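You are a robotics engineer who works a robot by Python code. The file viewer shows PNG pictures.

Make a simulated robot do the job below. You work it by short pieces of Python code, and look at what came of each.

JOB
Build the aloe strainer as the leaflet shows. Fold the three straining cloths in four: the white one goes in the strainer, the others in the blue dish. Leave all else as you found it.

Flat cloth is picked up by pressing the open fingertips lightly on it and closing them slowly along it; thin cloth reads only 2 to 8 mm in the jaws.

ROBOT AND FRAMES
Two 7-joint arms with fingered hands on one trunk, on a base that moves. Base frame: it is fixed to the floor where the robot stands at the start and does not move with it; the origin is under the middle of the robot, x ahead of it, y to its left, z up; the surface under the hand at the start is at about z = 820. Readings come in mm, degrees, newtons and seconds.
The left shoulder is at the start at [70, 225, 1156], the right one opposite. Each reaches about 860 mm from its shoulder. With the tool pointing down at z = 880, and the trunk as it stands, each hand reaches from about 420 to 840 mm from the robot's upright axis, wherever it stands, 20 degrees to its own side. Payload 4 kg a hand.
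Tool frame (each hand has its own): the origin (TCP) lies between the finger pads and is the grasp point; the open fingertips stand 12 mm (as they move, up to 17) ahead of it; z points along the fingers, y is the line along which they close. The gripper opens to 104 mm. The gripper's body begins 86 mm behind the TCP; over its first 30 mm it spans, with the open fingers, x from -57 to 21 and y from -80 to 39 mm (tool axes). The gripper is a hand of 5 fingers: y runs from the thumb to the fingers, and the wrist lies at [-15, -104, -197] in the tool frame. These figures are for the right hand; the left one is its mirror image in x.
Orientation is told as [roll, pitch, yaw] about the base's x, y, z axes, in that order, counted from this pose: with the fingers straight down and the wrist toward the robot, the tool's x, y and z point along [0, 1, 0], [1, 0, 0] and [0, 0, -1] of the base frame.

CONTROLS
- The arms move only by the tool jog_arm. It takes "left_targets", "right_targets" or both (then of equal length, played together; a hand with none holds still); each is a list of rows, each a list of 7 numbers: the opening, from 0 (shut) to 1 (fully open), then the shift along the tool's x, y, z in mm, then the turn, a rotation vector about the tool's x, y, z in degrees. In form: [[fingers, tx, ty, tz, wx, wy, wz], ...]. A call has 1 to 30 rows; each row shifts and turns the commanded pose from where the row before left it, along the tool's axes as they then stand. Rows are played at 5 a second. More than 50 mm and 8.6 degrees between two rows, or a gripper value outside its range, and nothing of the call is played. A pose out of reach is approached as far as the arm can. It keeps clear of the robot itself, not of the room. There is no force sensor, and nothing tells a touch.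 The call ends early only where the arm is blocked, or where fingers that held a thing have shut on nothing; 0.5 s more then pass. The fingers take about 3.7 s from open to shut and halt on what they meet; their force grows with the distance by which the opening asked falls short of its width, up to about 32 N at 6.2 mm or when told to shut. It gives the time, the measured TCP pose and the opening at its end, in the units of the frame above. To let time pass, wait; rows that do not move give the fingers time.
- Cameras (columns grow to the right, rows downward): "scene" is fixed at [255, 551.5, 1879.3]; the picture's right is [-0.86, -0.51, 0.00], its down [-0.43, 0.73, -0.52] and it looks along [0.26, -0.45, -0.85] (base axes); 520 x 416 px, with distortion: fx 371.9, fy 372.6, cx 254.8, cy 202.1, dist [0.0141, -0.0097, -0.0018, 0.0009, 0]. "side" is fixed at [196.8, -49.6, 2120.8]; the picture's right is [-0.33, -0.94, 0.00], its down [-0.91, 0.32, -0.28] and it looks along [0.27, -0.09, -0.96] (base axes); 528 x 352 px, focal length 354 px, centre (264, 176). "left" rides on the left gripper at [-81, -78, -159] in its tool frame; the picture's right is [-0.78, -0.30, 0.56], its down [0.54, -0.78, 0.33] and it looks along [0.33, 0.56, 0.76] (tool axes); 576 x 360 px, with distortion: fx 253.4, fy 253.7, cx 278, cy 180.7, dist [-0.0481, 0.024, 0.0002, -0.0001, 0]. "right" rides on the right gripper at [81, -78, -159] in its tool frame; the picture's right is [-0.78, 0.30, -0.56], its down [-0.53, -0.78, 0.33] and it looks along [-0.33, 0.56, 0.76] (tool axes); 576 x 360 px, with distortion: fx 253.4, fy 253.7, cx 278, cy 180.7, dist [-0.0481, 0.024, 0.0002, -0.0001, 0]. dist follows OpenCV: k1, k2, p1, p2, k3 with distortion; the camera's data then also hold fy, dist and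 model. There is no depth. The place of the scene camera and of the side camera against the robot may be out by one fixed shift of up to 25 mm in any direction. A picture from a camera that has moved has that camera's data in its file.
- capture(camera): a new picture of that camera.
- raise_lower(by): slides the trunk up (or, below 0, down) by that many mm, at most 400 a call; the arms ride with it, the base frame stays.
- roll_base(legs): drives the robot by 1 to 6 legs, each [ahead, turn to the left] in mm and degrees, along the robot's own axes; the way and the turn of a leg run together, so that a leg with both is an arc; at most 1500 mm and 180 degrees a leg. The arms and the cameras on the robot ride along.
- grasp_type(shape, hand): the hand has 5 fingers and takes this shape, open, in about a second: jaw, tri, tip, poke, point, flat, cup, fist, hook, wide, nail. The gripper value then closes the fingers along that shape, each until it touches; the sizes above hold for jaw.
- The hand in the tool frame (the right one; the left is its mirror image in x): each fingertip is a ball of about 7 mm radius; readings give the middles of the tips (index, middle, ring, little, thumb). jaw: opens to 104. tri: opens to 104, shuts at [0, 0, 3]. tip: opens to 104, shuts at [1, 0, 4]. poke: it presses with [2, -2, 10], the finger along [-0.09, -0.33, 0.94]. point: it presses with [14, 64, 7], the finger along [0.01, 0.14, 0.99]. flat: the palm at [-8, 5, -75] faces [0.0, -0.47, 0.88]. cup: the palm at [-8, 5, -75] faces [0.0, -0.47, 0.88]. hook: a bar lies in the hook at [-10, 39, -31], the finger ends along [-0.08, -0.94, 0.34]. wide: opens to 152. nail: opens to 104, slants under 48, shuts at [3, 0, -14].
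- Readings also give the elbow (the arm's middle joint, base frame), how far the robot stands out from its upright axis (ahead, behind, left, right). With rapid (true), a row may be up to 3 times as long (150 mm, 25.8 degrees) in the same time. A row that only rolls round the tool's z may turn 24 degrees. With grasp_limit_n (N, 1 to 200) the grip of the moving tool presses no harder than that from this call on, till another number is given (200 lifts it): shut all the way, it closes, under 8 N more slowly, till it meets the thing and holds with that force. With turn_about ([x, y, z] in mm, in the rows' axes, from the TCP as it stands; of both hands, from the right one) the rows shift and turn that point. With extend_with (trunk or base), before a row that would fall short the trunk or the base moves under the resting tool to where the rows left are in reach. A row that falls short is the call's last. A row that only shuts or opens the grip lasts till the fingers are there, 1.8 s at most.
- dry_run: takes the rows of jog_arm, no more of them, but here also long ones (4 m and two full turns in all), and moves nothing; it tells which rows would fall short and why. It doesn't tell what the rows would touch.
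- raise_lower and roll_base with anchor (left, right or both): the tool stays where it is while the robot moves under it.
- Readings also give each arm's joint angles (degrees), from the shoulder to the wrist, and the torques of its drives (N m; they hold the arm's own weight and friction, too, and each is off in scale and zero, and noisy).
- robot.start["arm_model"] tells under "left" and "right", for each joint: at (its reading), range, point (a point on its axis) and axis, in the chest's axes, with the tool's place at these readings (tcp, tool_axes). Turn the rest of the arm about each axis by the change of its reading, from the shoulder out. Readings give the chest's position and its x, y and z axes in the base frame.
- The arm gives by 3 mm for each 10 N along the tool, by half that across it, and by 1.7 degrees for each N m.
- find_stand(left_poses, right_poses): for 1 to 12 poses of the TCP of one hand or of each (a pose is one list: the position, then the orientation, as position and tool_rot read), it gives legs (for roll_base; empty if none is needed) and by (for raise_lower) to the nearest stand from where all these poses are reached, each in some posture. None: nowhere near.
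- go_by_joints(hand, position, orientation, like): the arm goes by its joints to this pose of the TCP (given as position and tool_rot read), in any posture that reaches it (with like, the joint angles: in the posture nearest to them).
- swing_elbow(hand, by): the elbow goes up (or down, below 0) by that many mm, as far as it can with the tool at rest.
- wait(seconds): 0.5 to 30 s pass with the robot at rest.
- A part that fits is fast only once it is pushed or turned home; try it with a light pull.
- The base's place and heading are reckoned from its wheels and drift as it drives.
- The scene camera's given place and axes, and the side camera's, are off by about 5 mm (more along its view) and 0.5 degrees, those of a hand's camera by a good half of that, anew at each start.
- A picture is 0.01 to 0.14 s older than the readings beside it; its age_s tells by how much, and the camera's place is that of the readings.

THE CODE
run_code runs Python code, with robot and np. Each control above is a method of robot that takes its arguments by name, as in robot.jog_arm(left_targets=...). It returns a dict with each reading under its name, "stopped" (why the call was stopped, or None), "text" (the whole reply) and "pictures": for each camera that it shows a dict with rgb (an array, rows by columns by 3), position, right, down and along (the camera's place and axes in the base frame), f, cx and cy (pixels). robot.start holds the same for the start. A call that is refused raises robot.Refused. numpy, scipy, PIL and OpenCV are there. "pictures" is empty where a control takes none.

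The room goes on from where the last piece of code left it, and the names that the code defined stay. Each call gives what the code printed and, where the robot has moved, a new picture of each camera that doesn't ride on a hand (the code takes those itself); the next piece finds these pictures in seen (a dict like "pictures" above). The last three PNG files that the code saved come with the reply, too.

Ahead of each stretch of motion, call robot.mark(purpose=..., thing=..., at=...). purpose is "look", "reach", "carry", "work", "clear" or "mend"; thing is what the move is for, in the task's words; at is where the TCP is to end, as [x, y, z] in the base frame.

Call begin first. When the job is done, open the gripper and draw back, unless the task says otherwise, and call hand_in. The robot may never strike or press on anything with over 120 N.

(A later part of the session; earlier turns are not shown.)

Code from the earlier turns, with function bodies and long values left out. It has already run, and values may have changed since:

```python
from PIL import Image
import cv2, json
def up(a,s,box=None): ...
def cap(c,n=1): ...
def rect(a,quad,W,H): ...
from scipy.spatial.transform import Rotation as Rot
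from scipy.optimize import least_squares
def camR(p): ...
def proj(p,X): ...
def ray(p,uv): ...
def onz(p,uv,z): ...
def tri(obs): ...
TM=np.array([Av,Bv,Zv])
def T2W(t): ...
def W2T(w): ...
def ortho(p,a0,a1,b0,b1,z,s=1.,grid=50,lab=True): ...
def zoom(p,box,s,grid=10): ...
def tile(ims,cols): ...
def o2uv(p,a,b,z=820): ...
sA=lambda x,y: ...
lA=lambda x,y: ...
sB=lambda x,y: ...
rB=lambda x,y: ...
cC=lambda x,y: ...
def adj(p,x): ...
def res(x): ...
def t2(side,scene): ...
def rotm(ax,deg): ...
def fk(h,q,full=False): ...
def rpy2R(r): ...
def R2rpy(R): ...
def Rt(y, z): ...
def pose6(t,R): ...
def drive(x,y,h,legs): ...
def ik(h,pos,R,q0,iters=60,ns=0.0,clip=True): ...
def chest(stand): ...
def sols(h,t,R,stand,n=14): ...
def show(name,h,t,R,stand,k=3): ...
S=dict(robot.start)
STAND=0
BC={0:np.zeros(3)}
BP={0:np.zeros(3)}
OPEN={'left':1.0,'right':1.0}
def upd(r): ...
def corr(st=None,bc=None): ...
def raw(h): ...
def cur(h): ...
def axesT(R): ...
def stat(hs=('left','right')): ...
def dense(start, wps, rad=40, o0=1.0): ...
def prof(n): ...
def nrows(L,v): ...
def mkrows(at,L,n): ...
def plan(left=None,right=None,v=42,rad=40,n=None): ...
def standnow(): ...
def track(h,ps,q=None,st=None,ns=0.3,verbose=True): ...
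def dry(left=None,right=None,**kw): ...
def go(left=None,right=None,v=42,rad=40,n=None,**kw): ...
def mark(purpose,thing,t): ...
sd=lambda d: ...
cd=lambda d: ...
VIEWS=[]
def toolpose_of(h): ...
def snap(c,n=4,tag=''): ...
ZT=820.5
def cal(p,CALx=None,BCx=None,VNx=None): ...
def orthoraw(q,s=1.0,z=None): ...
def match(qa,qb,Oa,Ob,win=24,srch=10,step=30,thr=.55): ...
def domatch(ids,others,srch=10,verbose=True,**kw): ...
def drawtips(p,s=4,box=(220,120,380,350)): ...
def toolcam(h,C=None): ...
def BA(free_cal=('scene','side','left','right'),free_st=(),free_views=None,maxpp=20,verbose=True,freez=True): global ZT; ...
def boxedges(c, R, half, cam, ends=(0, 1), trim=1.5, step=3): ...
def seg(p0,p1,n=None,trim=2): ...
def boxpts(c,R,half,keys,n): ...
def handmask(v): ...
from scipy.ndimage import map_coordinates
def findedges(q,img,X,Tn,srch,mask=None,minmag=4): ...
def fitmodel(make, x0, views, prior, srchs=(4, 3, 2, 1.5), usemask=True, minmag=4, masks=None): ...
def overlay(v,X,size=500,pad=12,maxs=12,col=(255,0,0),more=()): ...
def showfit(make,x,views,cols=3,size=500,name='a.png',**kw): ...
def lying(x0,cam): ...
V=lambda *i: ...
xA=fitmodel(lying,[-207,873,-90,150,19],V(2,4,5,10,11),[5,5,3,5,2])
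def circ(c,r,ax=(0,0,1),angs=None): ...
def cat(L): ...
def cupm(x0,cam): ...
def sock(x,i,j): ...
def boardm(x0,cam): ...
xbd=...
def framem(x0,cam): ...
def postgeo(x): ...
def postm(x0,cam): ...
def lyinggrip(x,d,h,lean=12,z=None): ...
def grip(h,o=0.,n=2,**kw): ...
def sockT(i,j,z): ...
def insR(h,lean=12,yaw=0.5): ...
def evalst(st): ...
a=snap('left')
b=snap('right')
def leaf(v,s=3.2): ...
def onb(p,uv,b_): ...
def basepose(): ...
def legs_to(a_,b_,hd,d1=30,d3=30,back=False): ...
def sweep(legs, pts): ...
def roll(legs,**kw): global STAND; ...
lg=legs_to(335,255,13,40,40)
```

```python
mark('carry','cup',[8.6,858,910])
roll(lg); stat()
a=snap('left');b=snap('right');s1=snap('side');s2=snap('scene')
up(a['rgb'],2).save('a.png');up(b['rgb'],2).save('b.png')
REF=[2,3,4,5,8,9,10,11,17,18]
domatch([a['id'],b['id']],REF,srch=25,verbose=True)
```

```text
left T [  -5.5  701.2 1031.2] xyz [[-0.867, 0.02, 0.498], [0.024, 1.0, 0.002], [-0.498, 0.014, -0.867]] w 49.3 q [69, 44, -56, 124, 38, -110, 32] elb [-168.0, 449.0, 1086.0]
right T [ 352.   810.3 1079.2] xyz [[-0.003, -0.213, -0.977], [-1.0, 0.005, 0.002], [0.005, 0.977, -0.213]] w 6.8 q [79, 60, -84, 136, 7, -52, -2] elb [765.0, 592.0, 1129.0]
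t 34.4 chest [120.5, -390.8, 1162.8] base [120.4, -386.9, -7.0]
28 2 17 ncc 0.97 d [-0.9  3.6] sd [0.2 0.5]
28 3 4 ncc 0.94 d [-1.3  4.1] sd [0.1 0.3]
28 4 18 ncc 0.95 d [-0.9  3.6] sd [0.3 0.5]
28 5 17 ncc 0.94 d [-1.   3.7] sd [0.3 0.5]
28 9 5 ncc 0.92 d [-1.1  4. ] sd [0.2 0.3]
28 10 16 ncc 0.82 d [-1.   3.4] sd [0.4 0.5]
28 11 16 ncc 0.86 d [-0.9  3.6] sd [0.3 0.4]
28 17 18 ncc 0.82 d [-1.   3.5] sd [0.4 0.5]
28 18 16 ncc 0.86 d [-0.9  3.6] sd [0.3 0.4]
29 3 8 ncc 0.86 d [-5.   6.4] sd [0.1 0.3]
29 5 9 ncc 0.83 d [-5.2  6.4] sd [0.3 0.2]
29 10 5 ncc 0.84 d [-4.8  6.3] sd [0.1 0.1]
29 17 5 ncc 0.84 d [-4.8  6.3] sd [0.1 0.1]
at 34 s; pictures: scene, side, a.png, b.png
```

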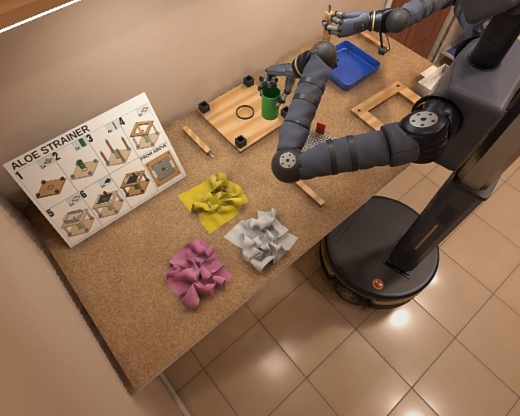

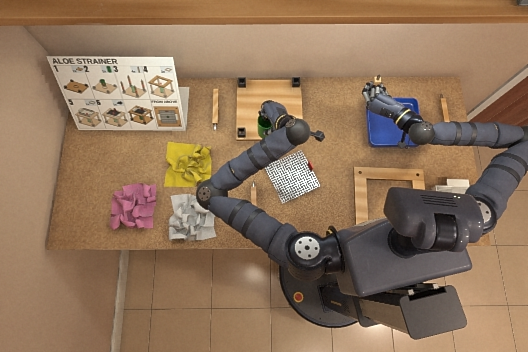

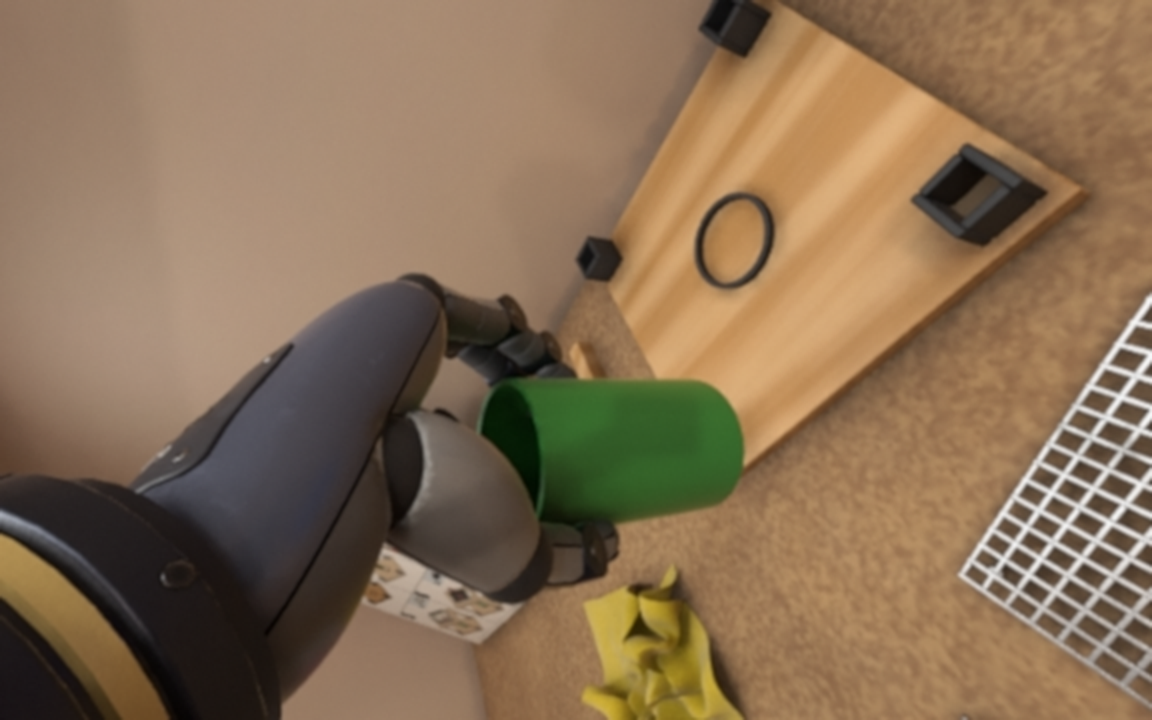

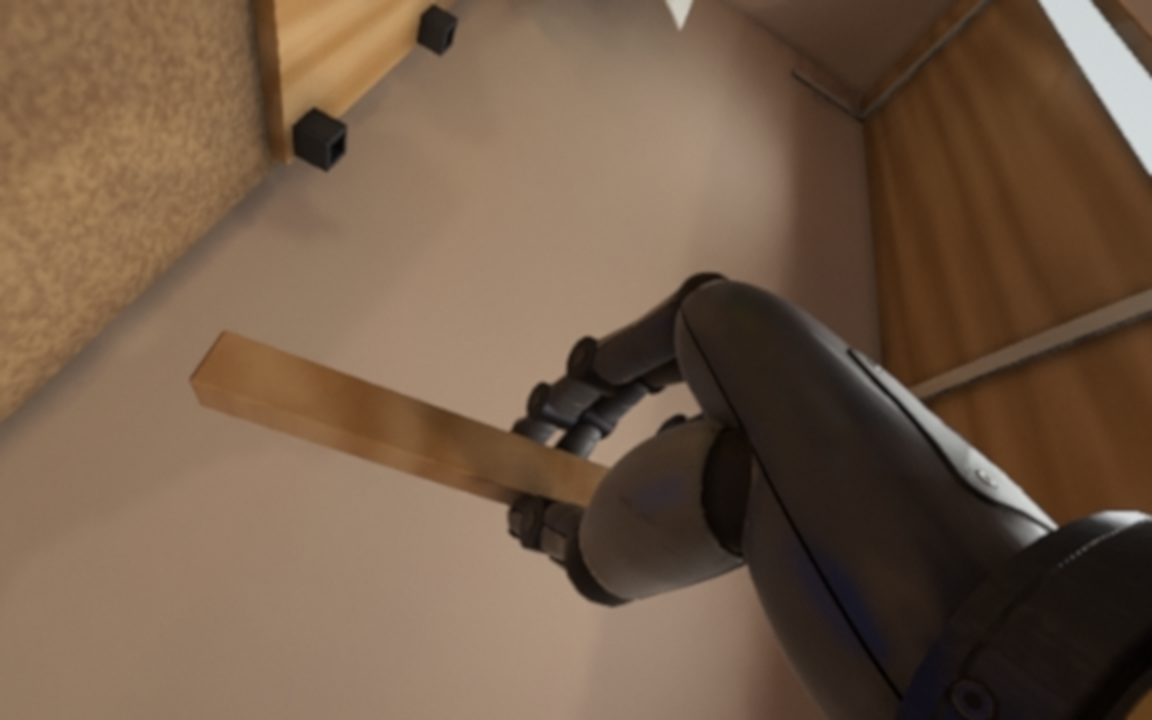

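```python
BA(free_st=(1,))
stat(); print(S['right_fingertips'])
# upright post: bottom-end centre, tilt of the top toward +a, toward +b, yaw
def upgeo(x):
    R=rotm([0,1,0],x[3])@rotm([1,0,0],-x[4])@rotm([0,0,1],x[5]); return x[:3]+R[:,2]*75,R,np.array([9.8,9.8,74.8])
def upm(x0,cam,top=True):
    keys=[e for e in boxedges(*upgeo(x0),cam)]
    return lambda x:boxpts(*upgeo(x),keys,(6,6,25))
def tooltrue(v):
    q=cal(v);h=v['cam'];t=toolcam(h); M=camR(q).T@camR(t); return W2T(q['position']-M@t['position']),M
def inhand(x,v):
    p,R=tooltrue(v); c,Rp,_=upgeo(x); Rl=R.T@TM.T@Rp; return R.T@T2W(x[:3]-p),Rl
def from_inhand(ih,p,R):
    e=p+W2T(R@ih[0]); Rp=TM@R@ih[1]; ang=Rot.from_matrix(Rp).as_euler('YXZ',degrees=True); return np.r_[e,ang[0],-ang[1],ang[2]]
p,R=tooltrue(b); print(p,axesT(R))
x0=np.array([p[0]+15,p[1]+5,p[2]-116,-6,0,0])
def seedfit(x0,v,pts):
    # pts: list of (corner signs, pixel)
    def r(x):
        c,R,hf=upgeo(x); return np.r_[np.concatenate([proj(cal(v),T2W(c+R@(hf*np.array(s_))))-uv for s_,uv in pts]),(x-x0)/np.array([10,10,10,4,4,4])]
    return least_squares(r,x0).x
x1=seedfit(x0,b,[((-1,-1,-1),(112,165.5)),((1,-1,-1),(95,189)),((1,1,-1),(99.5,202))]); print(x1)
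xp=fitmodel(upm,x1,[b,s1,s2],[5,5,5,5,5,5],srchs=(7,5,3,2,1.5)); showfit(upm,xp,[b,s1,s2])
ih=inhand(xp,b);print(ih[0],np.round(ih[1],3).tolist())
zoom(a,(445,60,535,135),12,0).save('b.png')
```

```text
cost 87 n 799 med 0.10 90% 0.26 ZT 819.91 +-0.68
scene [8.27, -0.77, -15.77, 0.4, 0.49, 0.44] +- [1.22, 1.05, 1.18, 0.04, 0.03, 0.05]
side [5.25, -3.7, -15.18, -0.13, 0.27, -0.1] +- [1.46, 1.03, 1.17, 0.04, 0.06, 0.05]
left [-1.08, 0.77, -2.49, 0.17, -0.07, 0.19] +- [0.47, 0.73, 0.79, 0.04, 0.04, 0.06]
right [-1.93, 6.37, 4.93, -0.01, 0.13, -0.21] +- [0.53, 0.65, 0.73, 0.04, 0.04, 0.05]
stand 1 [5.78, -2.0, 0.33]
 view 24 [0.04, -0.01, 0.02, 0.0, -0.0, -0.03]
 view 25 [-0.25, 0.14, 0.16, -0.0, -0.12, 0.03]
 view 28 [0.02, -0.89, 0.12, -0.06, 0.01, 0.12]
 view 29 [0.07, 0.34, 0.04, -0.02, -0.08, -0.0]
left T [  -8.1  705.4 1031.2] xyz [[-0.867, 0.015, 0.498], [0.019, 1.0, 0.002], [-0.498, 0.011, -0.867]] w 49.3 q [69, 44, -56, 124, 38, -110, 32] elb [-168.0, 449.0, 1086.0]
right T [ 348.7  816.6 1079.2] xyz [[-0.002, -0.213, -0.977], [-1.0, -0.0, 0.002], [-0.001, 0.977, -0.213]] w 6.8 q [79, 60, -84, 136, 7, -52, -2] elb [765.0, 592.0, 1129.0]
t 34.4 chest [120.5, -390.8, 1162.8] base [120.4, -386.9, -7.0]
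[[9.3, 9.4, 5.8], [-9.2, 11.3, 4.8], [-25.1, -3.4, -64.9], [-37.8, -6.3, -70.2], [-1.7, -17.9, 3.9]]
[ 348.3  816.5 1079.5] [[-0.0, -0.212, -0.977], [-1.0, 0.0, 0.0], [0.0, 0.977, -0.212]]
[363.8 829.1 962.   -6.2   1.3  -2.3]
fit [365.53, 823.52, 964.04, -6.45, -0.94, -0.58] +- [0.19, 0.56, 0.22, 0.12, 0.24, 0.54] n [61, 25, 41] med 0.19 px
[111.3 -17.3  31.4] [[-0.108, -0.229, -0.967], [-0.994, -0.008, 0.113], [-0.033, 0.973, -0.227]]
at 34 s; pictures: a.png, b.png
```

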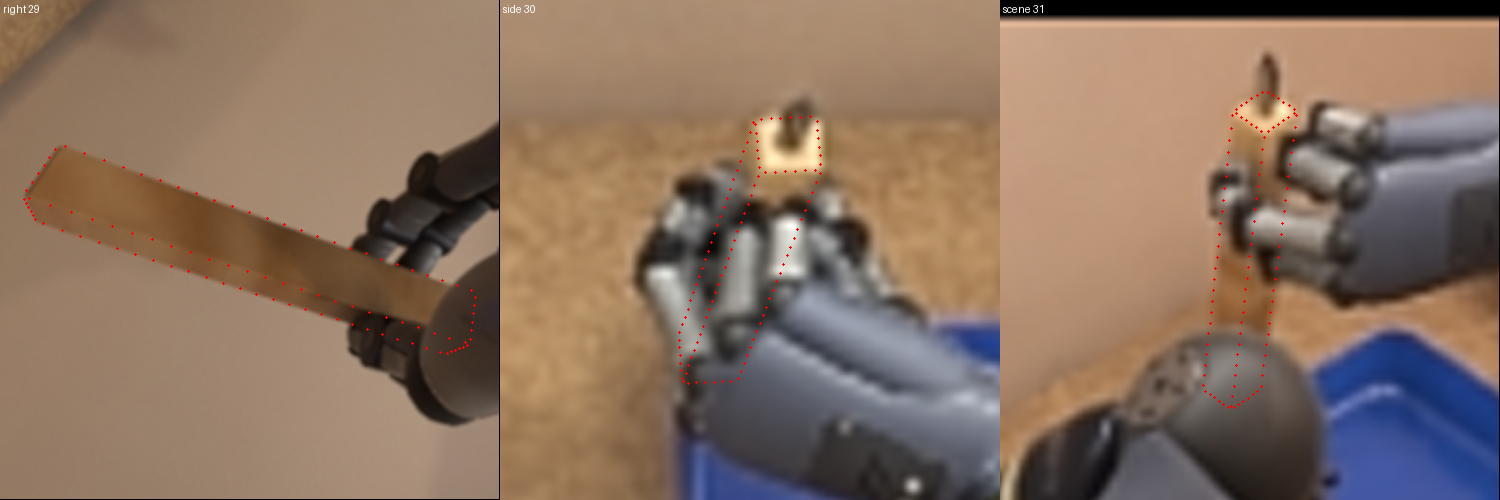

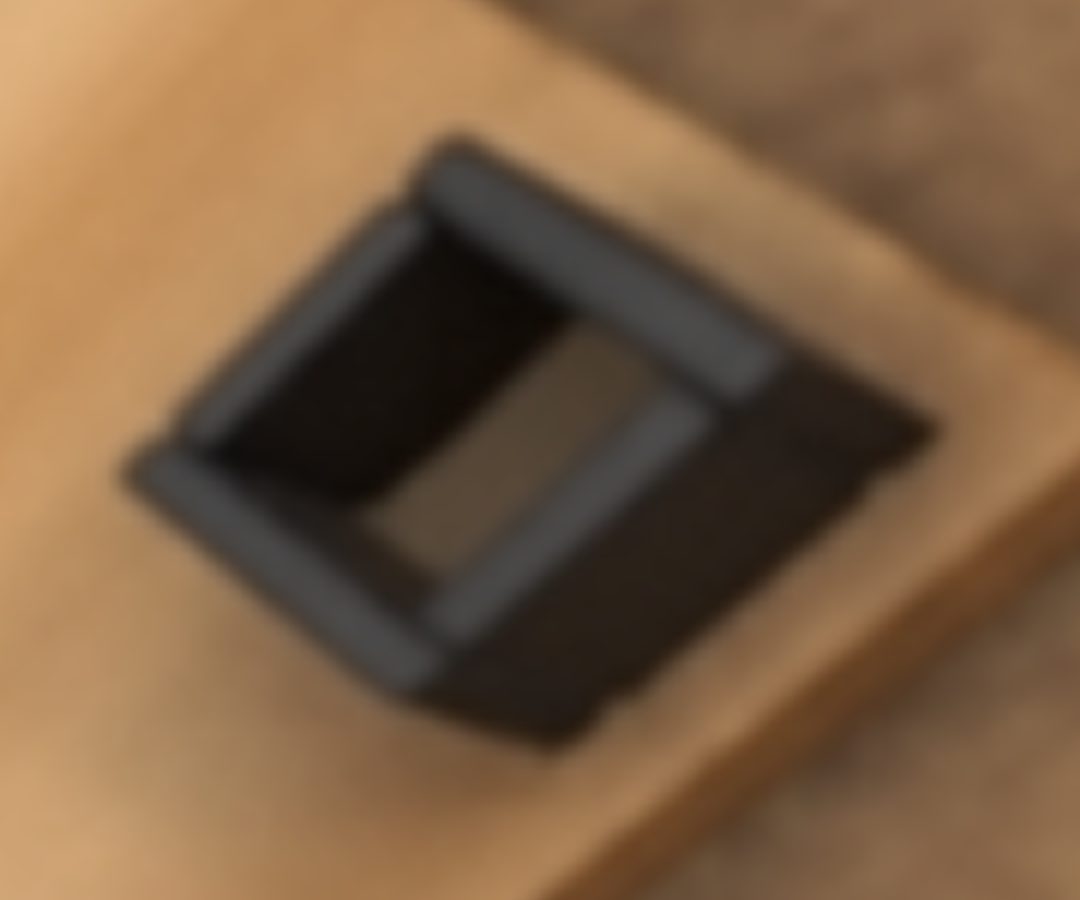

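```python
xbd=fitmodel(boardm,xbd,V(2,3,4,5,9,10,11,25,28,29),[5,5,1,3,3,5,3,4,3,4],usemask=False,minmag=8,srchs=(2,1.5))
def greenmask(v):
    a_=cv2.GaussianBlur(v['rgb'].astype(np.float32),(0,0),.7); g=(a_[...,1]>a_[...,0]*1.15)&(a_[...,1]>a_[...,2]*1.25)
    dark=((a_[...,0]-a_[...,2])<25)&(a_.max(-1)<150)&~cv2.dilate(g.astype(np.uint8),np.ones((5,5),np.uint8)).astype(bool)
    return cv2.dilate(dark.astype(np.uint8),np.ones((7,7),np.uint8))>0
xcup=fitmodel(cupm,[-721.5,400.5,ZT,0,0,28,28,95],V(8,12),[3,3,.05,.02,.02,2,2,3],srchs=(3,2,1.5),masks=[greenmask(v) for v in V(8,12)])
p,R=tooltrue(a)
def cupfit(v,extra=(),x0=None):
    p,R=tooltrue(v); x0=np.r_[p+W2T(R@cup_ih),0,0,xcup[5:8]] if x0 is None else x0
    vs=[v]+list(extra)
    return fitmodel(cupm,x0,vs,[1,1.5,1,3,3,.03,.03,.1],srchs=(3,2,1.5),masks=[greenmask(u) for u in vs])
p12,R12=tooltrue(VIEWS[12]); cup_ih=R12.T@T2W(xcup[:3]-p12); print(cup_ih)
xc=cupfit(a,[s2]); showfit(cupm,xc,[a,s2]); print('in hand',R.T@T2W(xc[:3]-p))
```

```text
fit [8.97, 859.41, 0.5, 107.94, 29.18, 866.55, 838.47, 129.87, 34.17, 843.06] +- [0.03, 0.07, 0.02, 0.03, 0.06, 0.09, 0.09, 0.07, 0.07, 0.14] n [116, 134, 201, 227, 62, 228, 228, 113, 173, 89] med 0.16 px
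fit [-721.91, 402.01, 819.91, 0.0, 0.0, 28.38, 29.11, 92.58] +- [0.24, 0.14, 0.05, 0.02, 0.02, 0.18, 0.18, 0.33] n [66, 38] med 0.20 px
[-33.8   1.9  62. ]
fit [-6.09, 706.45, 963.98, -0.1, -0.29, 28.37, 28.44, 90.29] +- [0.28, 0.18, 0.24, 0.49, 0.32, 0.03, 0.1, 0.26] n [43, 37] med 0.09 px
in hand [-34.3   1.   57.7]
at 34 s; pictures: a.png
```

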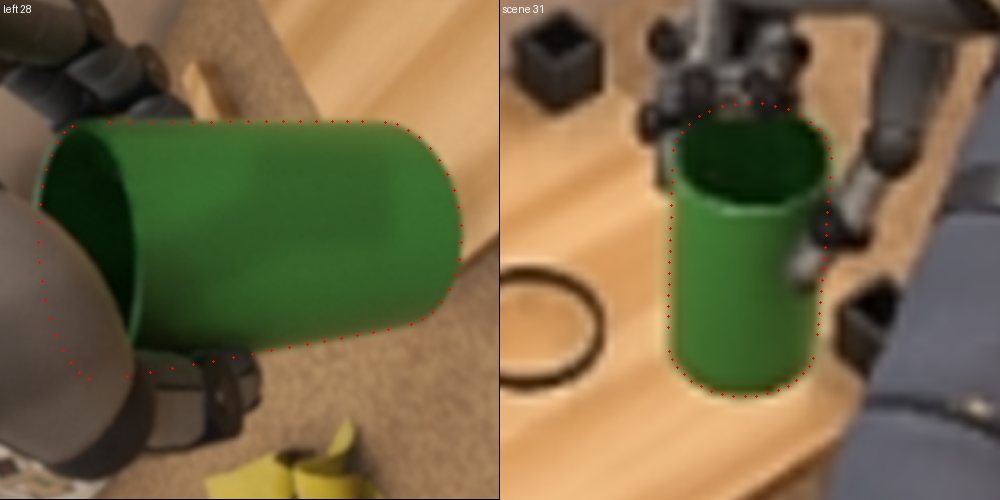

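```python
cup_ih=np.array([-33.9,1.3,61.])
Rl=cur('left')[1]
tg=np.r_[xbd[:2],851]-W2T(Rl@cup_ih)
mark('carry','cup',tg-[0,0,12.5])
go(left=[(tg+[0,0,55],None),(tg,None)],v=40,rad=45)
a=snap('left');s1=snap('side');s2=snap('scene')
domatch([a['id']],REF,verbose=False);BA(free_cal=(),freez=False,free_st=(1,),free_views=[28,29,a['id']])
xc=cupfit(a,[s2]); 
tile([overlay(v,cupm(xc,W2T(cal(v)['position']))(xc)[0],700,pad=25,more=[circ(np.r_[xbd[:2],xbd[9]],xbd[8])[0]]) for v in (a,s2)],2).save('a.png')
```

```text
left at [ 10.5 857.8 920.6] off [ 0.5 -0.2 -0.2] ang 0.1 w 49.3 q [66, 27, -66, 88, 24, -86, 28]
cost 15 n 154 med 0.09 90% 0.25 ZT 819.91 +-1.00
stand 1 [5.88, -3.54, 0.45]
 view 28 [0.03, -0.3, 0.06, -0.05, 0.01, 0.0]
 view 29 [-0.03, 0.3, -0.04, 0.01, -0.06, 0.01]
fit [9.02, 859.99, 850.95, 2.18, -1.14, 28.37, 29.1, 92.6] +- [0.35, 0.27, 0.23, 0.54, 0.47, 0.03, 0.05, 0.1] n [33, 30] med 0.18 px
at 37 s; pictures: scene, side, a.png
```

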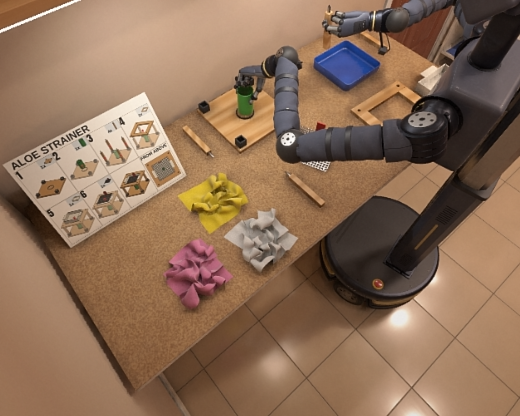

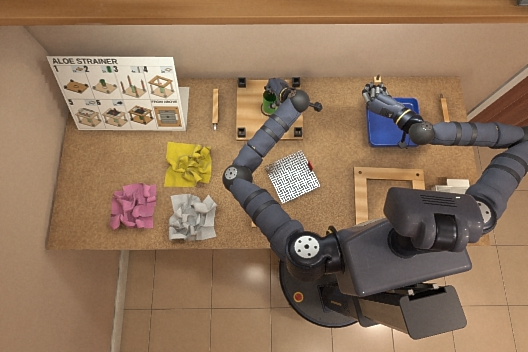

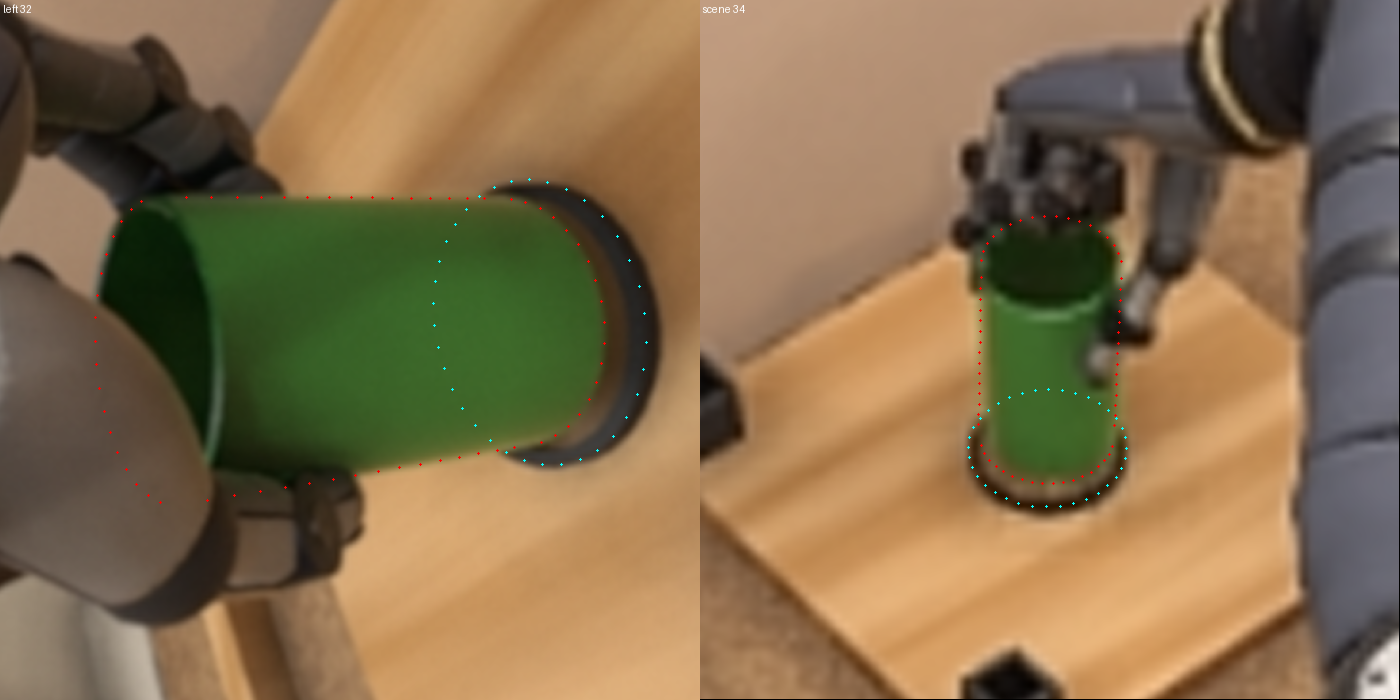

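```python
p,R=cur('left')
go(left=[([p[0],p[1]-.4,908.3],None)],v=6)
a=snap('left');s2=snap('scene')
xc=cupfit(a,[s2]); 
tile([overlay(v,cupm(xc,W2T(cal(v)['position']))(xc)[0],700,pad=25,more=[circ(np.r_[xbd[:2],xbd[9]],xbd[8])[0]]) for v in (a,s2)],2).save('a.png')
```

```text
left at [ 10.4 857.7 908.9] off [-0.2  0.3  0.6] ang 0.1 w 49.3 q [65, 27, -67, 88, 23, -85, 28]
fit [8.61, 859.89, 839.47, 2.14, -1.05, 28.37, 29.1, 92.59] +- [0.81, 0.5, 0.25, 0.85, 0.64, 0.03, 0.04, 0.1] n [20, 21] med 0.22 px
at 38 s; pictures: scene, side, a.png
```

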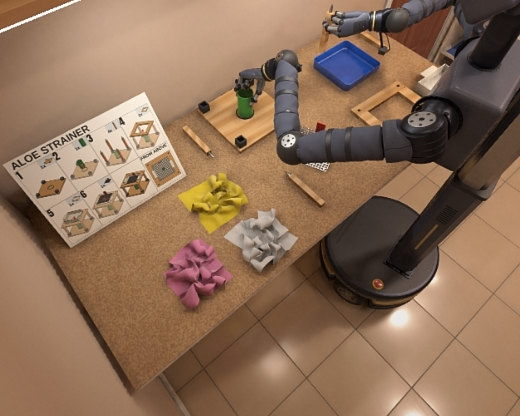

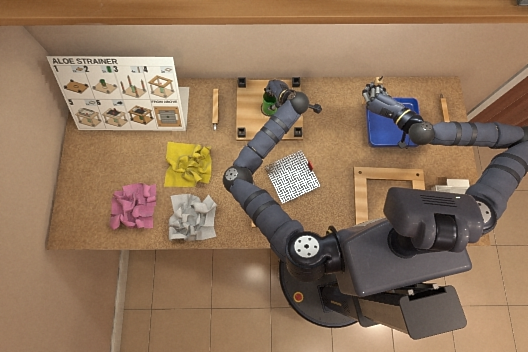

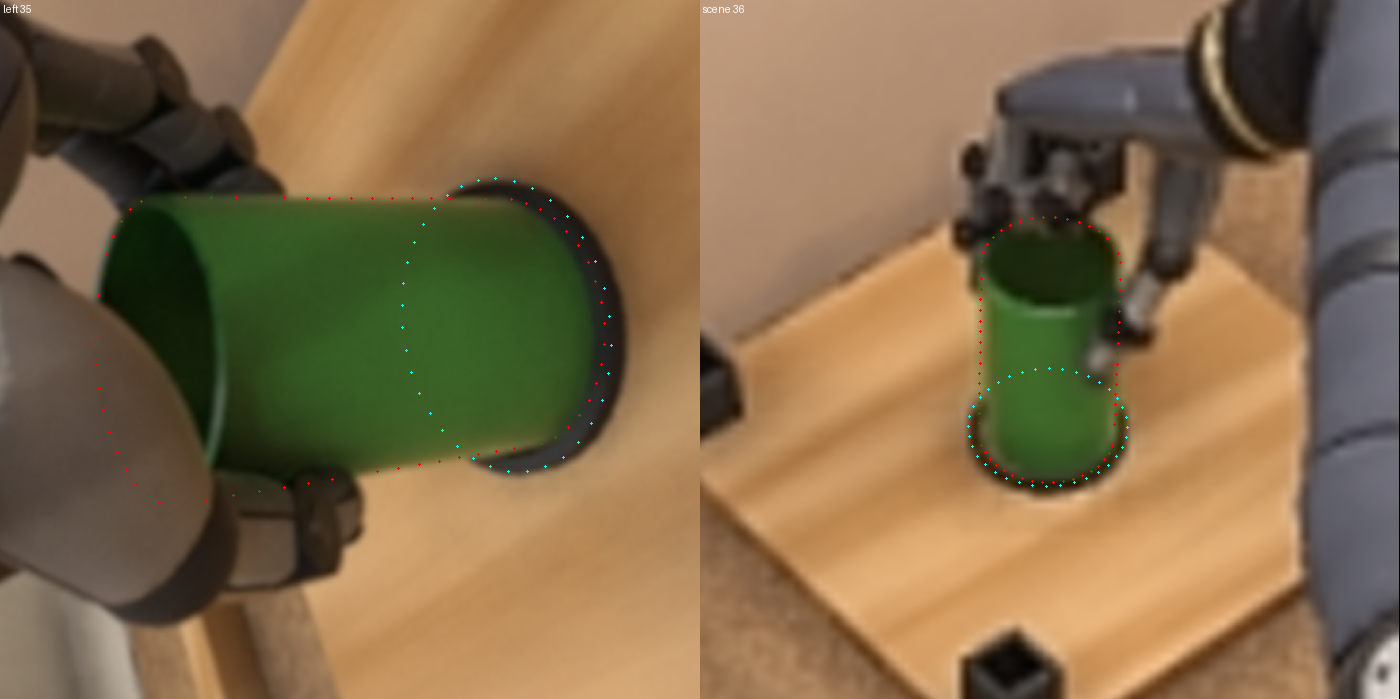

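```python
def post_target(ih,i,j,z,extra=(0,0)):
    # tool pose that stands the post upright over a socket with its foot at height z
    Rw=TM.T@rotm([0,0,1],xbd[2]); R=Rw@ih[1].T
    return sockT(i,j,z)+[extra[0],extra[1],0]-W2T(R@ih[0]),R
def postfit(h,ih,fixed=(),prior=(2,2,2,3,3,3),srchs=(5,3,2,1.5),v=None):
    v=v or snap(h); p,R=tooltrue(v); x0=from_inhand(ih,p,R)
    x=fitmodel(upm,x0,[v]+list(fixed),prior,srchs=srchs); ih2=inhand(x,v)
    print('  in hand foot',ih2[0],'grip pt',ih2[0]+ih2[1][:,2]*116,'axis',np.round(ih2[1][:,2],3).tolist()); return x,ih2,v
s1=snap('side');s2=snap('scene')
xp,ihC,b=postfit('right',ih,[s1,s2]); showfit(upm,xp,[b,s1,s2])
pA,RA=lyinggrip(xA,116,'left')
p,R=cur('left')
LW=[(p+[14,0,70],None,.8),(np.array([-190,835,985]),RA,.55),(pA+[0,-8,50],RA,.5)]
pt,Rtg=post_target(ihC,1,1,885)
RW=[(cur('right')[0],None),(pt+[0,0,50],Rtg),(pt,Rtg)]
print(pt,axesT(Rtg))
dry(left=LW,right=RW[1:])
```

```text
fit [350.87, 825.03, 960.22, 2.27, -0.72, 18.14] +- [0.16, 0.43, 0.27, 0.11, 0.26, 0.23] n [41, 27, 42] med 0.15 px
  in hand foot [114.5  -1.9  33.1] grip pt [ 1.6 -6.5  6.9] axis [-0.973, -0.04, -0.226]
[ 107.7  964.2 1003.9] [[-0.031, -0.227, -0.973], [-0.953, 0.301, -0.04], [0.302, 0.926, -0.226]]
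20 rows; every row is in reach
left fingertips at the last pose, as now bent (base frame): [[859.0, -50.0, 882.0], [842.0, -46.0, 878.0], [802.0, -70.0, 943.0], [789.0, -67.0, 946.0], [829.0, -109.0, 881.0]]
right fingertips at the last pose, as now bent (base frame): [[877.0, -415.0, 995.0], [879.0, -415.0, 1009.0], [822.0, -388.0, 1043.0], [819.0, -388.0, 1056.0], [860.0, -437.0, 1001.0]]
left track: max err 0.0 min margin 21 q end [ 79  43 -88  72  45 -85 115] elbow end [-165.  466. 1116.] min elbow z 1055
right track: max err 0.0 min margin 9 q end [ 70   0 -77  67  -7 -59  -5] elbow end [ 446.  666. 1055.] min elbow z 1055
at 38 s; pictures: scene, side, a.png
```

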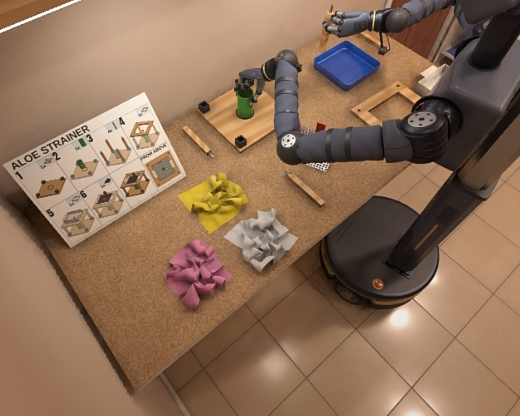

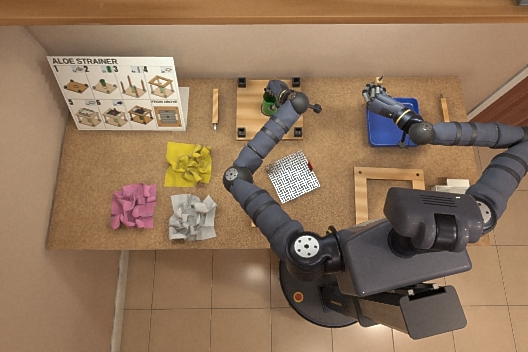

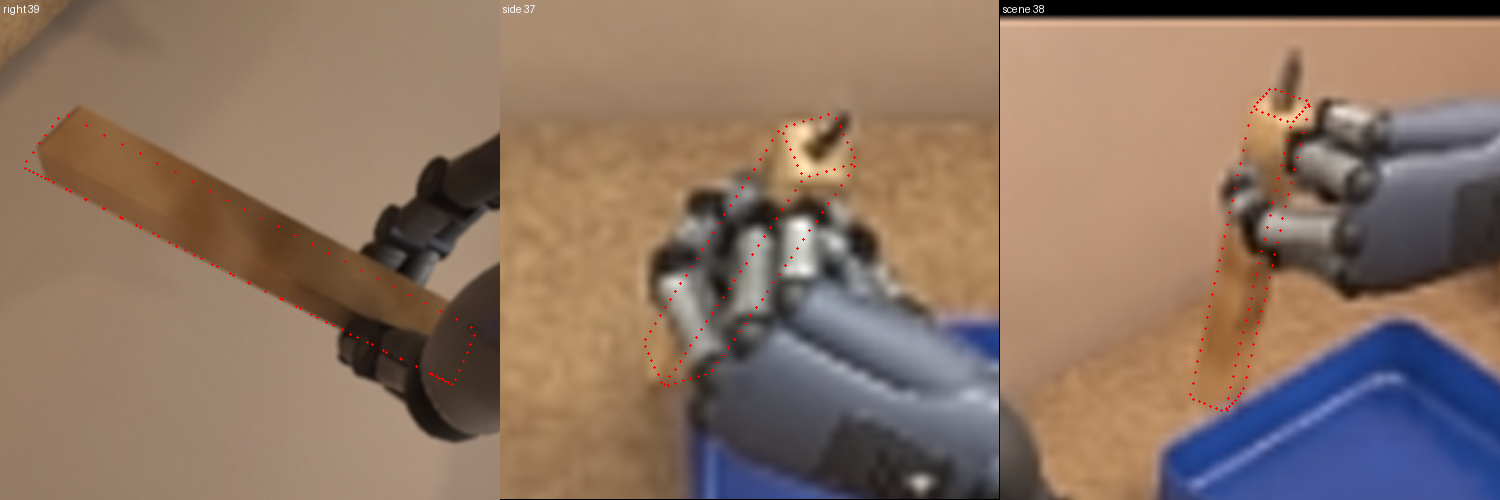

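```python
for i in (21,25,29,39): print(i,VIEWS[i]['width'],VIEWS[i]['tips'][[0,1,4]].tolist())
tile([zoom(VIEWS[i],(85,130,345,310),3,0) for i in (21,25,29,39)],2).save('a.png')
tile([zoom(VIEWS[i],(310,0,370,60),9,0) for i in (31,34,36,38)],4).resize((1600,400)).save('b.png')
```

```text
21 7.9 [[8.5, 10.9, 5.4], [-9.9, 11.2, 3.7], [-0.1, -17.9, 2.9]]
25 7.2 [[11.2, 10.6, 4.3], [-10.0, 11.4, 2.6], [-1.1, -16.3, 3.0]]
29 6.8 [[9.3, 9.4, 5.8], [-9.2, 11.3, 4.8], [-1.7, -17.9, 3.9]]
39 5.8 [[7.6, 10.0, 5.1], [-6.4, 10.0, 2.9], [3.1, -18.6, 3.1]]
at 38 s; pictures: a.png, b.png
```

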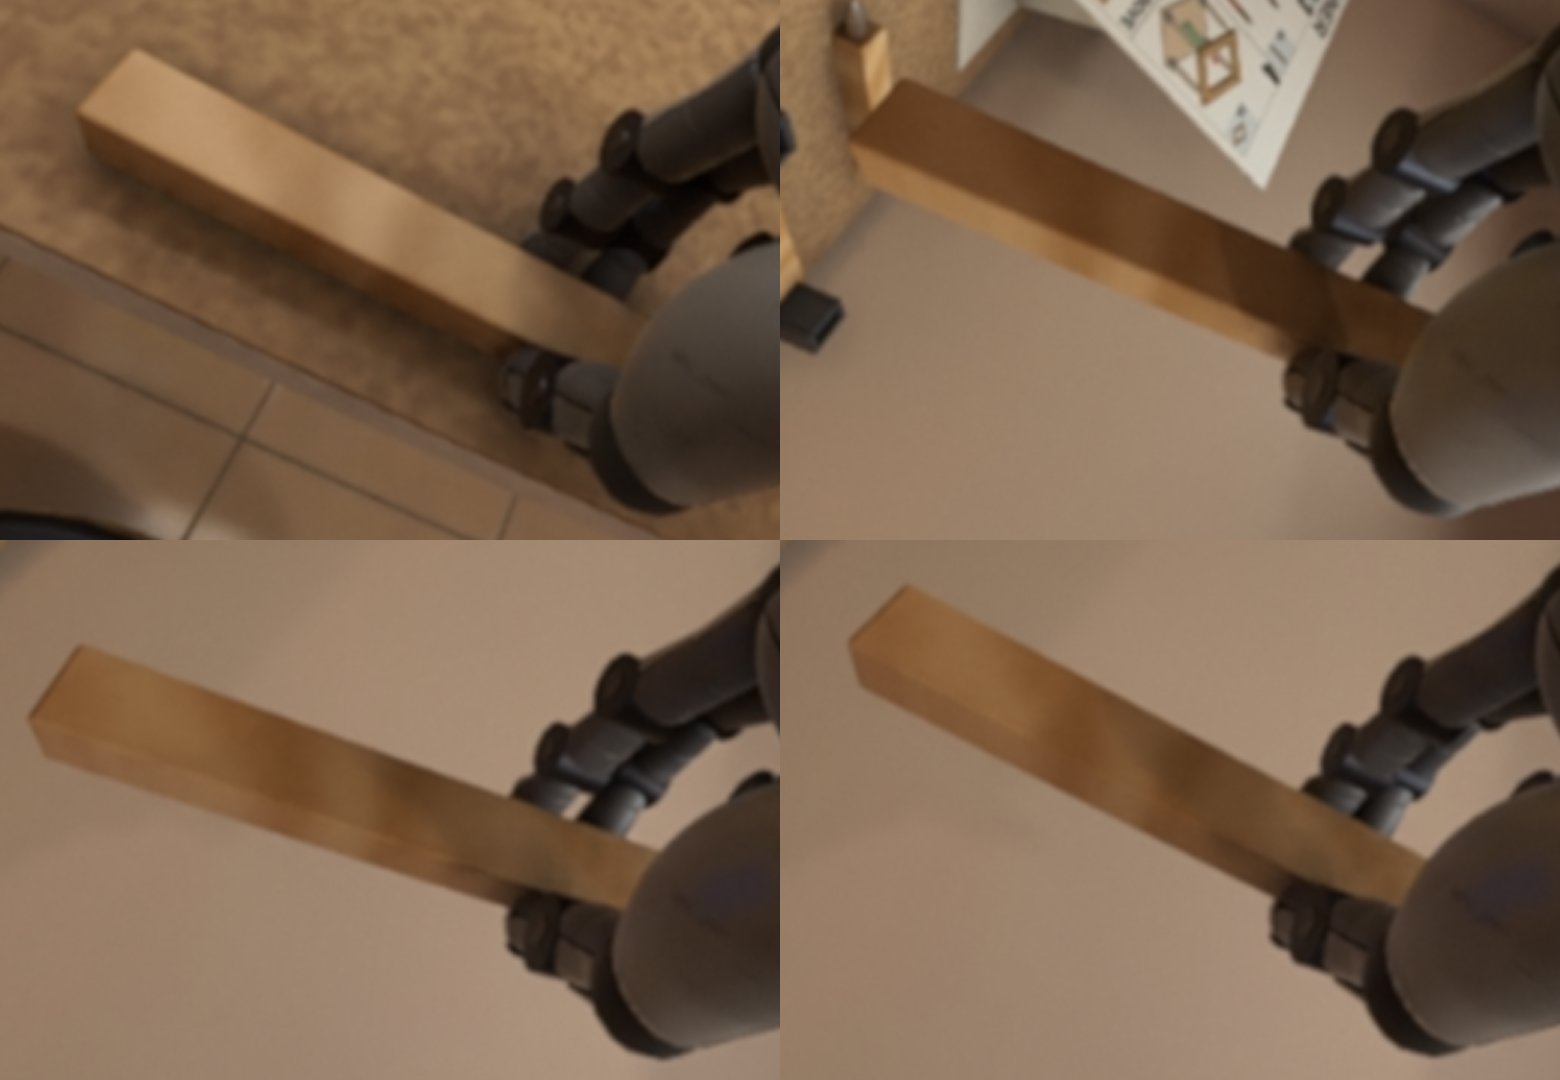

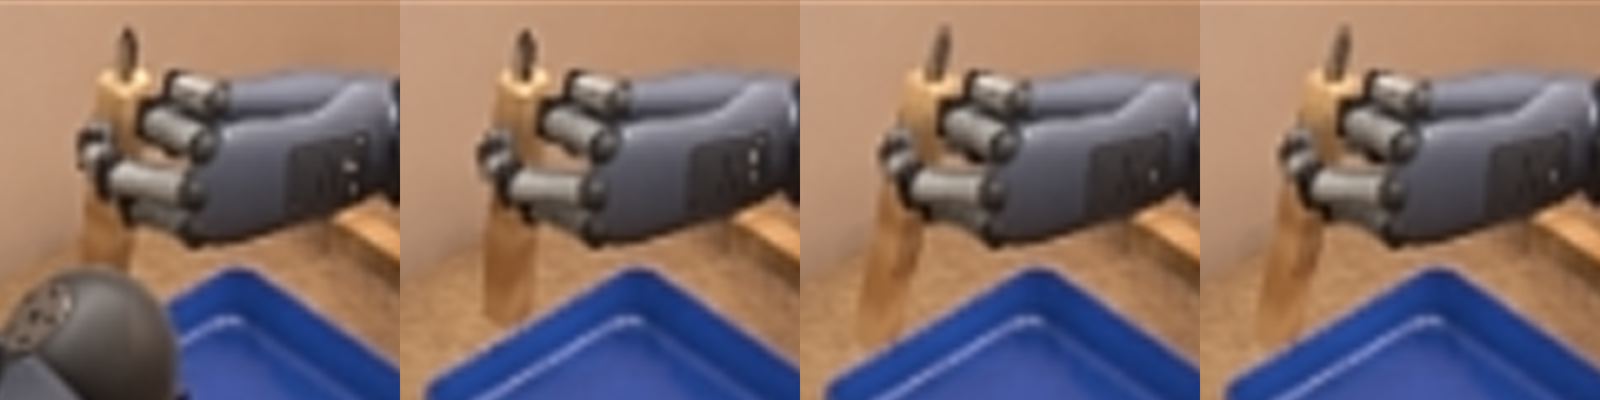

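```python
def ih_make(h,gp,tz,ty,roll):
    # grip point gp (tool), turn about tool z and y from the nominal, roll about the post's axis
    s=1 if h=='right' else -1
    ax=np.array([-s*cd(12),0,-sd(12)]); ex=np.array([0,-s,0.]); ey=np.cross(ax,ex)
    Rl=rotm([0,0,1],tz)@rotm([0,1,0],ty)@np.array([ex,ey,ax]).T@rotm([0,0,1],roll)
    return np.array(gp)-Rl[:,2]*116,Rl
def edgescore(v,X,Tn,G):
    q=cal(v); uv=proj(q,T2W(X)); d=proj(q,T2W(X+Tn*.5))-uv; d/=np.linalg.norm(d,axis=1,keepdims=True)+1e-9
    co=[uv[:,1],uv[:,0]]; g=0
    for gx,gy in G[0]: g=g+(map_coordinates(gx,co,order=1)*-d[:,1]+map_coordinates(gy,co,order=1)*d[:,0])**2
    w=1-map_coordinates(G[1],co,order=1,cval=1)
    return (np.sqrt(np.minimum(np.sqrt(g),8))*w).sum()
def grads(v,sg=1.2):
    f=cv2.GaussianBlur(v['rgb'].astype(np.float32),(0,0),sg)
    return [(cv2.Sobel(f[...,c],cv2.CV_32F,1,0,ksize=1)/2,cv2.Sobel(f[...,c],cv2.CV_32F,0,1,ksize=1)/2) for c in range(3)],postmask(v).astype(np.float32)
def postmask(v):
    a_=cv2.GaussianBlur(v['rgb'].astype(np.float32),(0,0),.8)
    m=(a_[...,2]/(a_[...,0]+1)>.62)&(a_.max(-1)<100)|((a_[...,0]-a_[...,2])<22)
    return cv2.dilate(m.astype(np.uint8),np.ones((5,5),np.uint8))>0
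from scipy.optimize import minimize
def postfit(h,gp,fixed=(),v=None,ty0=0,sig=(1.5,1.5,1.5,6,3,2),name='a.png',quiet=False):
    v=v or snap(h); p,R=tooltrue(v); G=grads(v); cam=W2T(cal(v)['position'])
    X=lambda u:from_inhand(ih_make(h,u[:3],*u[3:]),p,R)
    u0=np.r_[gp,0,ty0,0]; sig=np.array(sig,float); best=None
    for tz in np.arange(-12,12.1,3):
        u=u0.copy();u[3]=tz; f=upm(X(u),cam)
        r=minimize(lambda w:-edgescore(v,*f(X(u0+w*sig)),G)+1.5*(w**2).sum(),(u-u0)/sig,method='Powell',options=dict(maxfev=500,xtol=.02))
        if best is None or r.fun<best.fun: best=r
    u1=u0+best.x*sig
    mk=lambda u_,cam_:(lambda f:(lambda y:f(X(y))))(upm(X(u_),cam_))
    vs=[v]+list(fixed)
    u=fitmodel(mk,u1,vs,sig,srchs=(2,1.5,1.5),masks=[postmask(w) for w in vs],minmag=2.5)
    x=X(u); print('  post foot',x[:3],'tilt a,b, yaw',np.round(x[3:],2))
    if not quiet: showfit(upm,x,vs,name=name)
    return x,ih_make(h,u[:3],*u[3:]),u,v
xp,ihC,uC,b=postfit('right',[-1,-4.5,4.8],[s1,s2],v=b)
for i in (21,25,29): postfit('right',[-1,-4.5,4.8],v=VIEWS[i],quiet=True)
```

```text
fit [1.0, -4.76, 4.68, 2.6, -1.38, 0.98] +- [0.19, 0.14, 0.28, 0.12, 0.24, 0.42] n [57, 41, 54] med 0.18 px
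  post foot [348.6 823.6 961.3] tilt a,b, yaw [ 2.5 -1.1  0.5]
fit [-1.92, -2.79, 7.37, 1.41, 0.24, -0.11] +- [0.36, 0.47, 1.12, 0.29, 0.72, 0.32] n [64] med 0.07 px
  post foot [  3.3 352.9 827.5] tilt a,b, yaw [ 90.2   0.3 -90.5]
fit [-0.95, -1.81, 10.31, -0.56, -3.69, -1.91] +- [0.51, 0.41, 0.95, 0.33, 0.79, 0.35] n [68] med 0.09 px
  post foot [-46.7 584.1 963.2] tilt a,b, yaw [ 0.1 -3.8  4.8]
fit [-0.3, -2.15, 11.93, -6.97, 0.1, -4.96] +- [0.31, 0.36, 0.98, 0.24, 0.68, 0.45] n [70] med 0.08 px
  post foot [364.4 828.2 961.9] tilt a,b, yaw [-6.8  0.3 -3.4]
at 38 s; pictures: a.png
```

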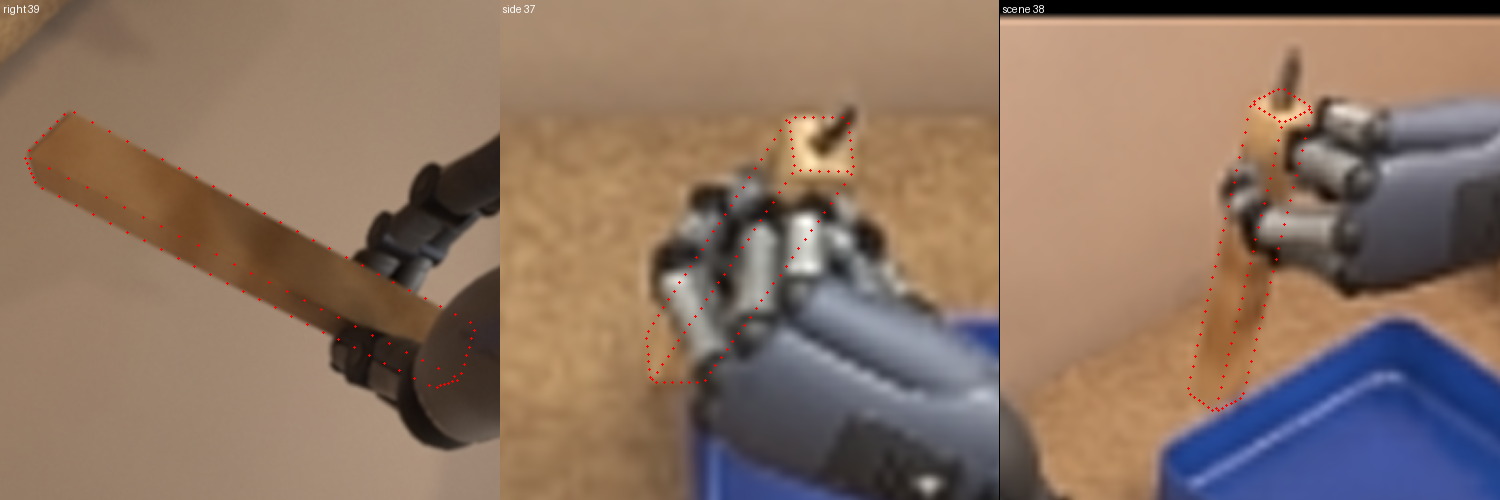

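```python
mark('clear','cup',cur('left')[0]+[14,0,70])
upd(robot.jog_arm(left_targets=[[.78,0,0,0,0,0,0]],right_targets=[[0,0,0,0,0,0,0]],grasp_limit_n=14)); OPEN['left']=.78
print(S['left_width'],S['right_width'],S['right_fingertips'])
pt,Rtg=post_target(ihC,1,1,888)
p,R=cur('left');pr_,Rr_=cur('right')
LW=[(p+[14,0,70],None,.8),(np.array([-190,835,985]),RA,.55),(pA+[0,-8,50],RA,.5)]
# the right hand waits till the left has left the cup
def delayed(pl,h,k):
    rows,ps=pl; z=[[rows[0][0],0,0,0,0,0,0]]
    return z*k+rows
pl=plan(left=LW); n=len(pl['left'][0]); k=7
pr=plan(right=[(pt+[10,-5,55],Rtg),(pt,Rtg)],n=n-k)
print(n,np.abs(np.array(pr['right'][0]))[:,1:4].max())
mark('carry','post',pt-[0,0,49])
upd(robot.jog_arm(left_targets=pl['left'][0],right_targets=delayed(pr['right'],'right',k))); OPEN['left']=.5
stat(); print(S['right_fingertips'])
a=snap('left');s1=snap('side');s2=snap('scene')
xp,ihC,uC,b=postfit('right',uC[:3],[s1,s2],ty0=uC[4])
up(a['rgb'],2).save('b.png');up(b['rgb'],2).save('c.png')
```

```text
83.5 9.4 [[8.6, 10.2, 5.7], [-7.6, 12.6, 3.9], [-25.1, -3.4, -64.9], [-37.8, -6.3, -70.2], [-1.8, -17.8, 2.4]]
20 25.078080840052113
left T [-205.2  821.7  883.9] xyz [[0.009, -0.978, -0.21], [-1.0, -0.01, 0.0], [-0.002, 0.21, -0.978]] w 52.2 q [54, 33, -39, 72, 13, -96, 94] elb [-121.0, 460.0, 1008.0]
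right T [ 111.2  963.5 1005.5] xyz [[0.044, -0.232, -0.972], [-0.999, -0.001, -0.045], [0.01, 0.973, -0.232]] w 9.7 q [77, 11, -87, 76, 3, -41, -4] elb [512.0, 679.0, 1089.0]
t 44.0 chest [120.4, -390.5, 1163.0] base [120.4, -386.9, -7.1]
[[8.6, 10.2, 5.7], [-7.6, 12.6, 3.9], [-25.1, -3.4, -64.9], [-37.8, -6.3, -70.2], [0.4, -18.4, 2.8]]
fit [-0.44, -4.03, 5.12, -4.0, 0.05, -1.39] +- [0.16, 0.15, 0.4, 0.12, 0.29, 0.42] n [59, 9, 53] med 0.16 px
  post foot [128.5 965.7 889.7] tilt a,b, yaw [-6.6  1.5 -0.4]
at 44 s; pictures: scene, side, a.png, b.png, c.png
```

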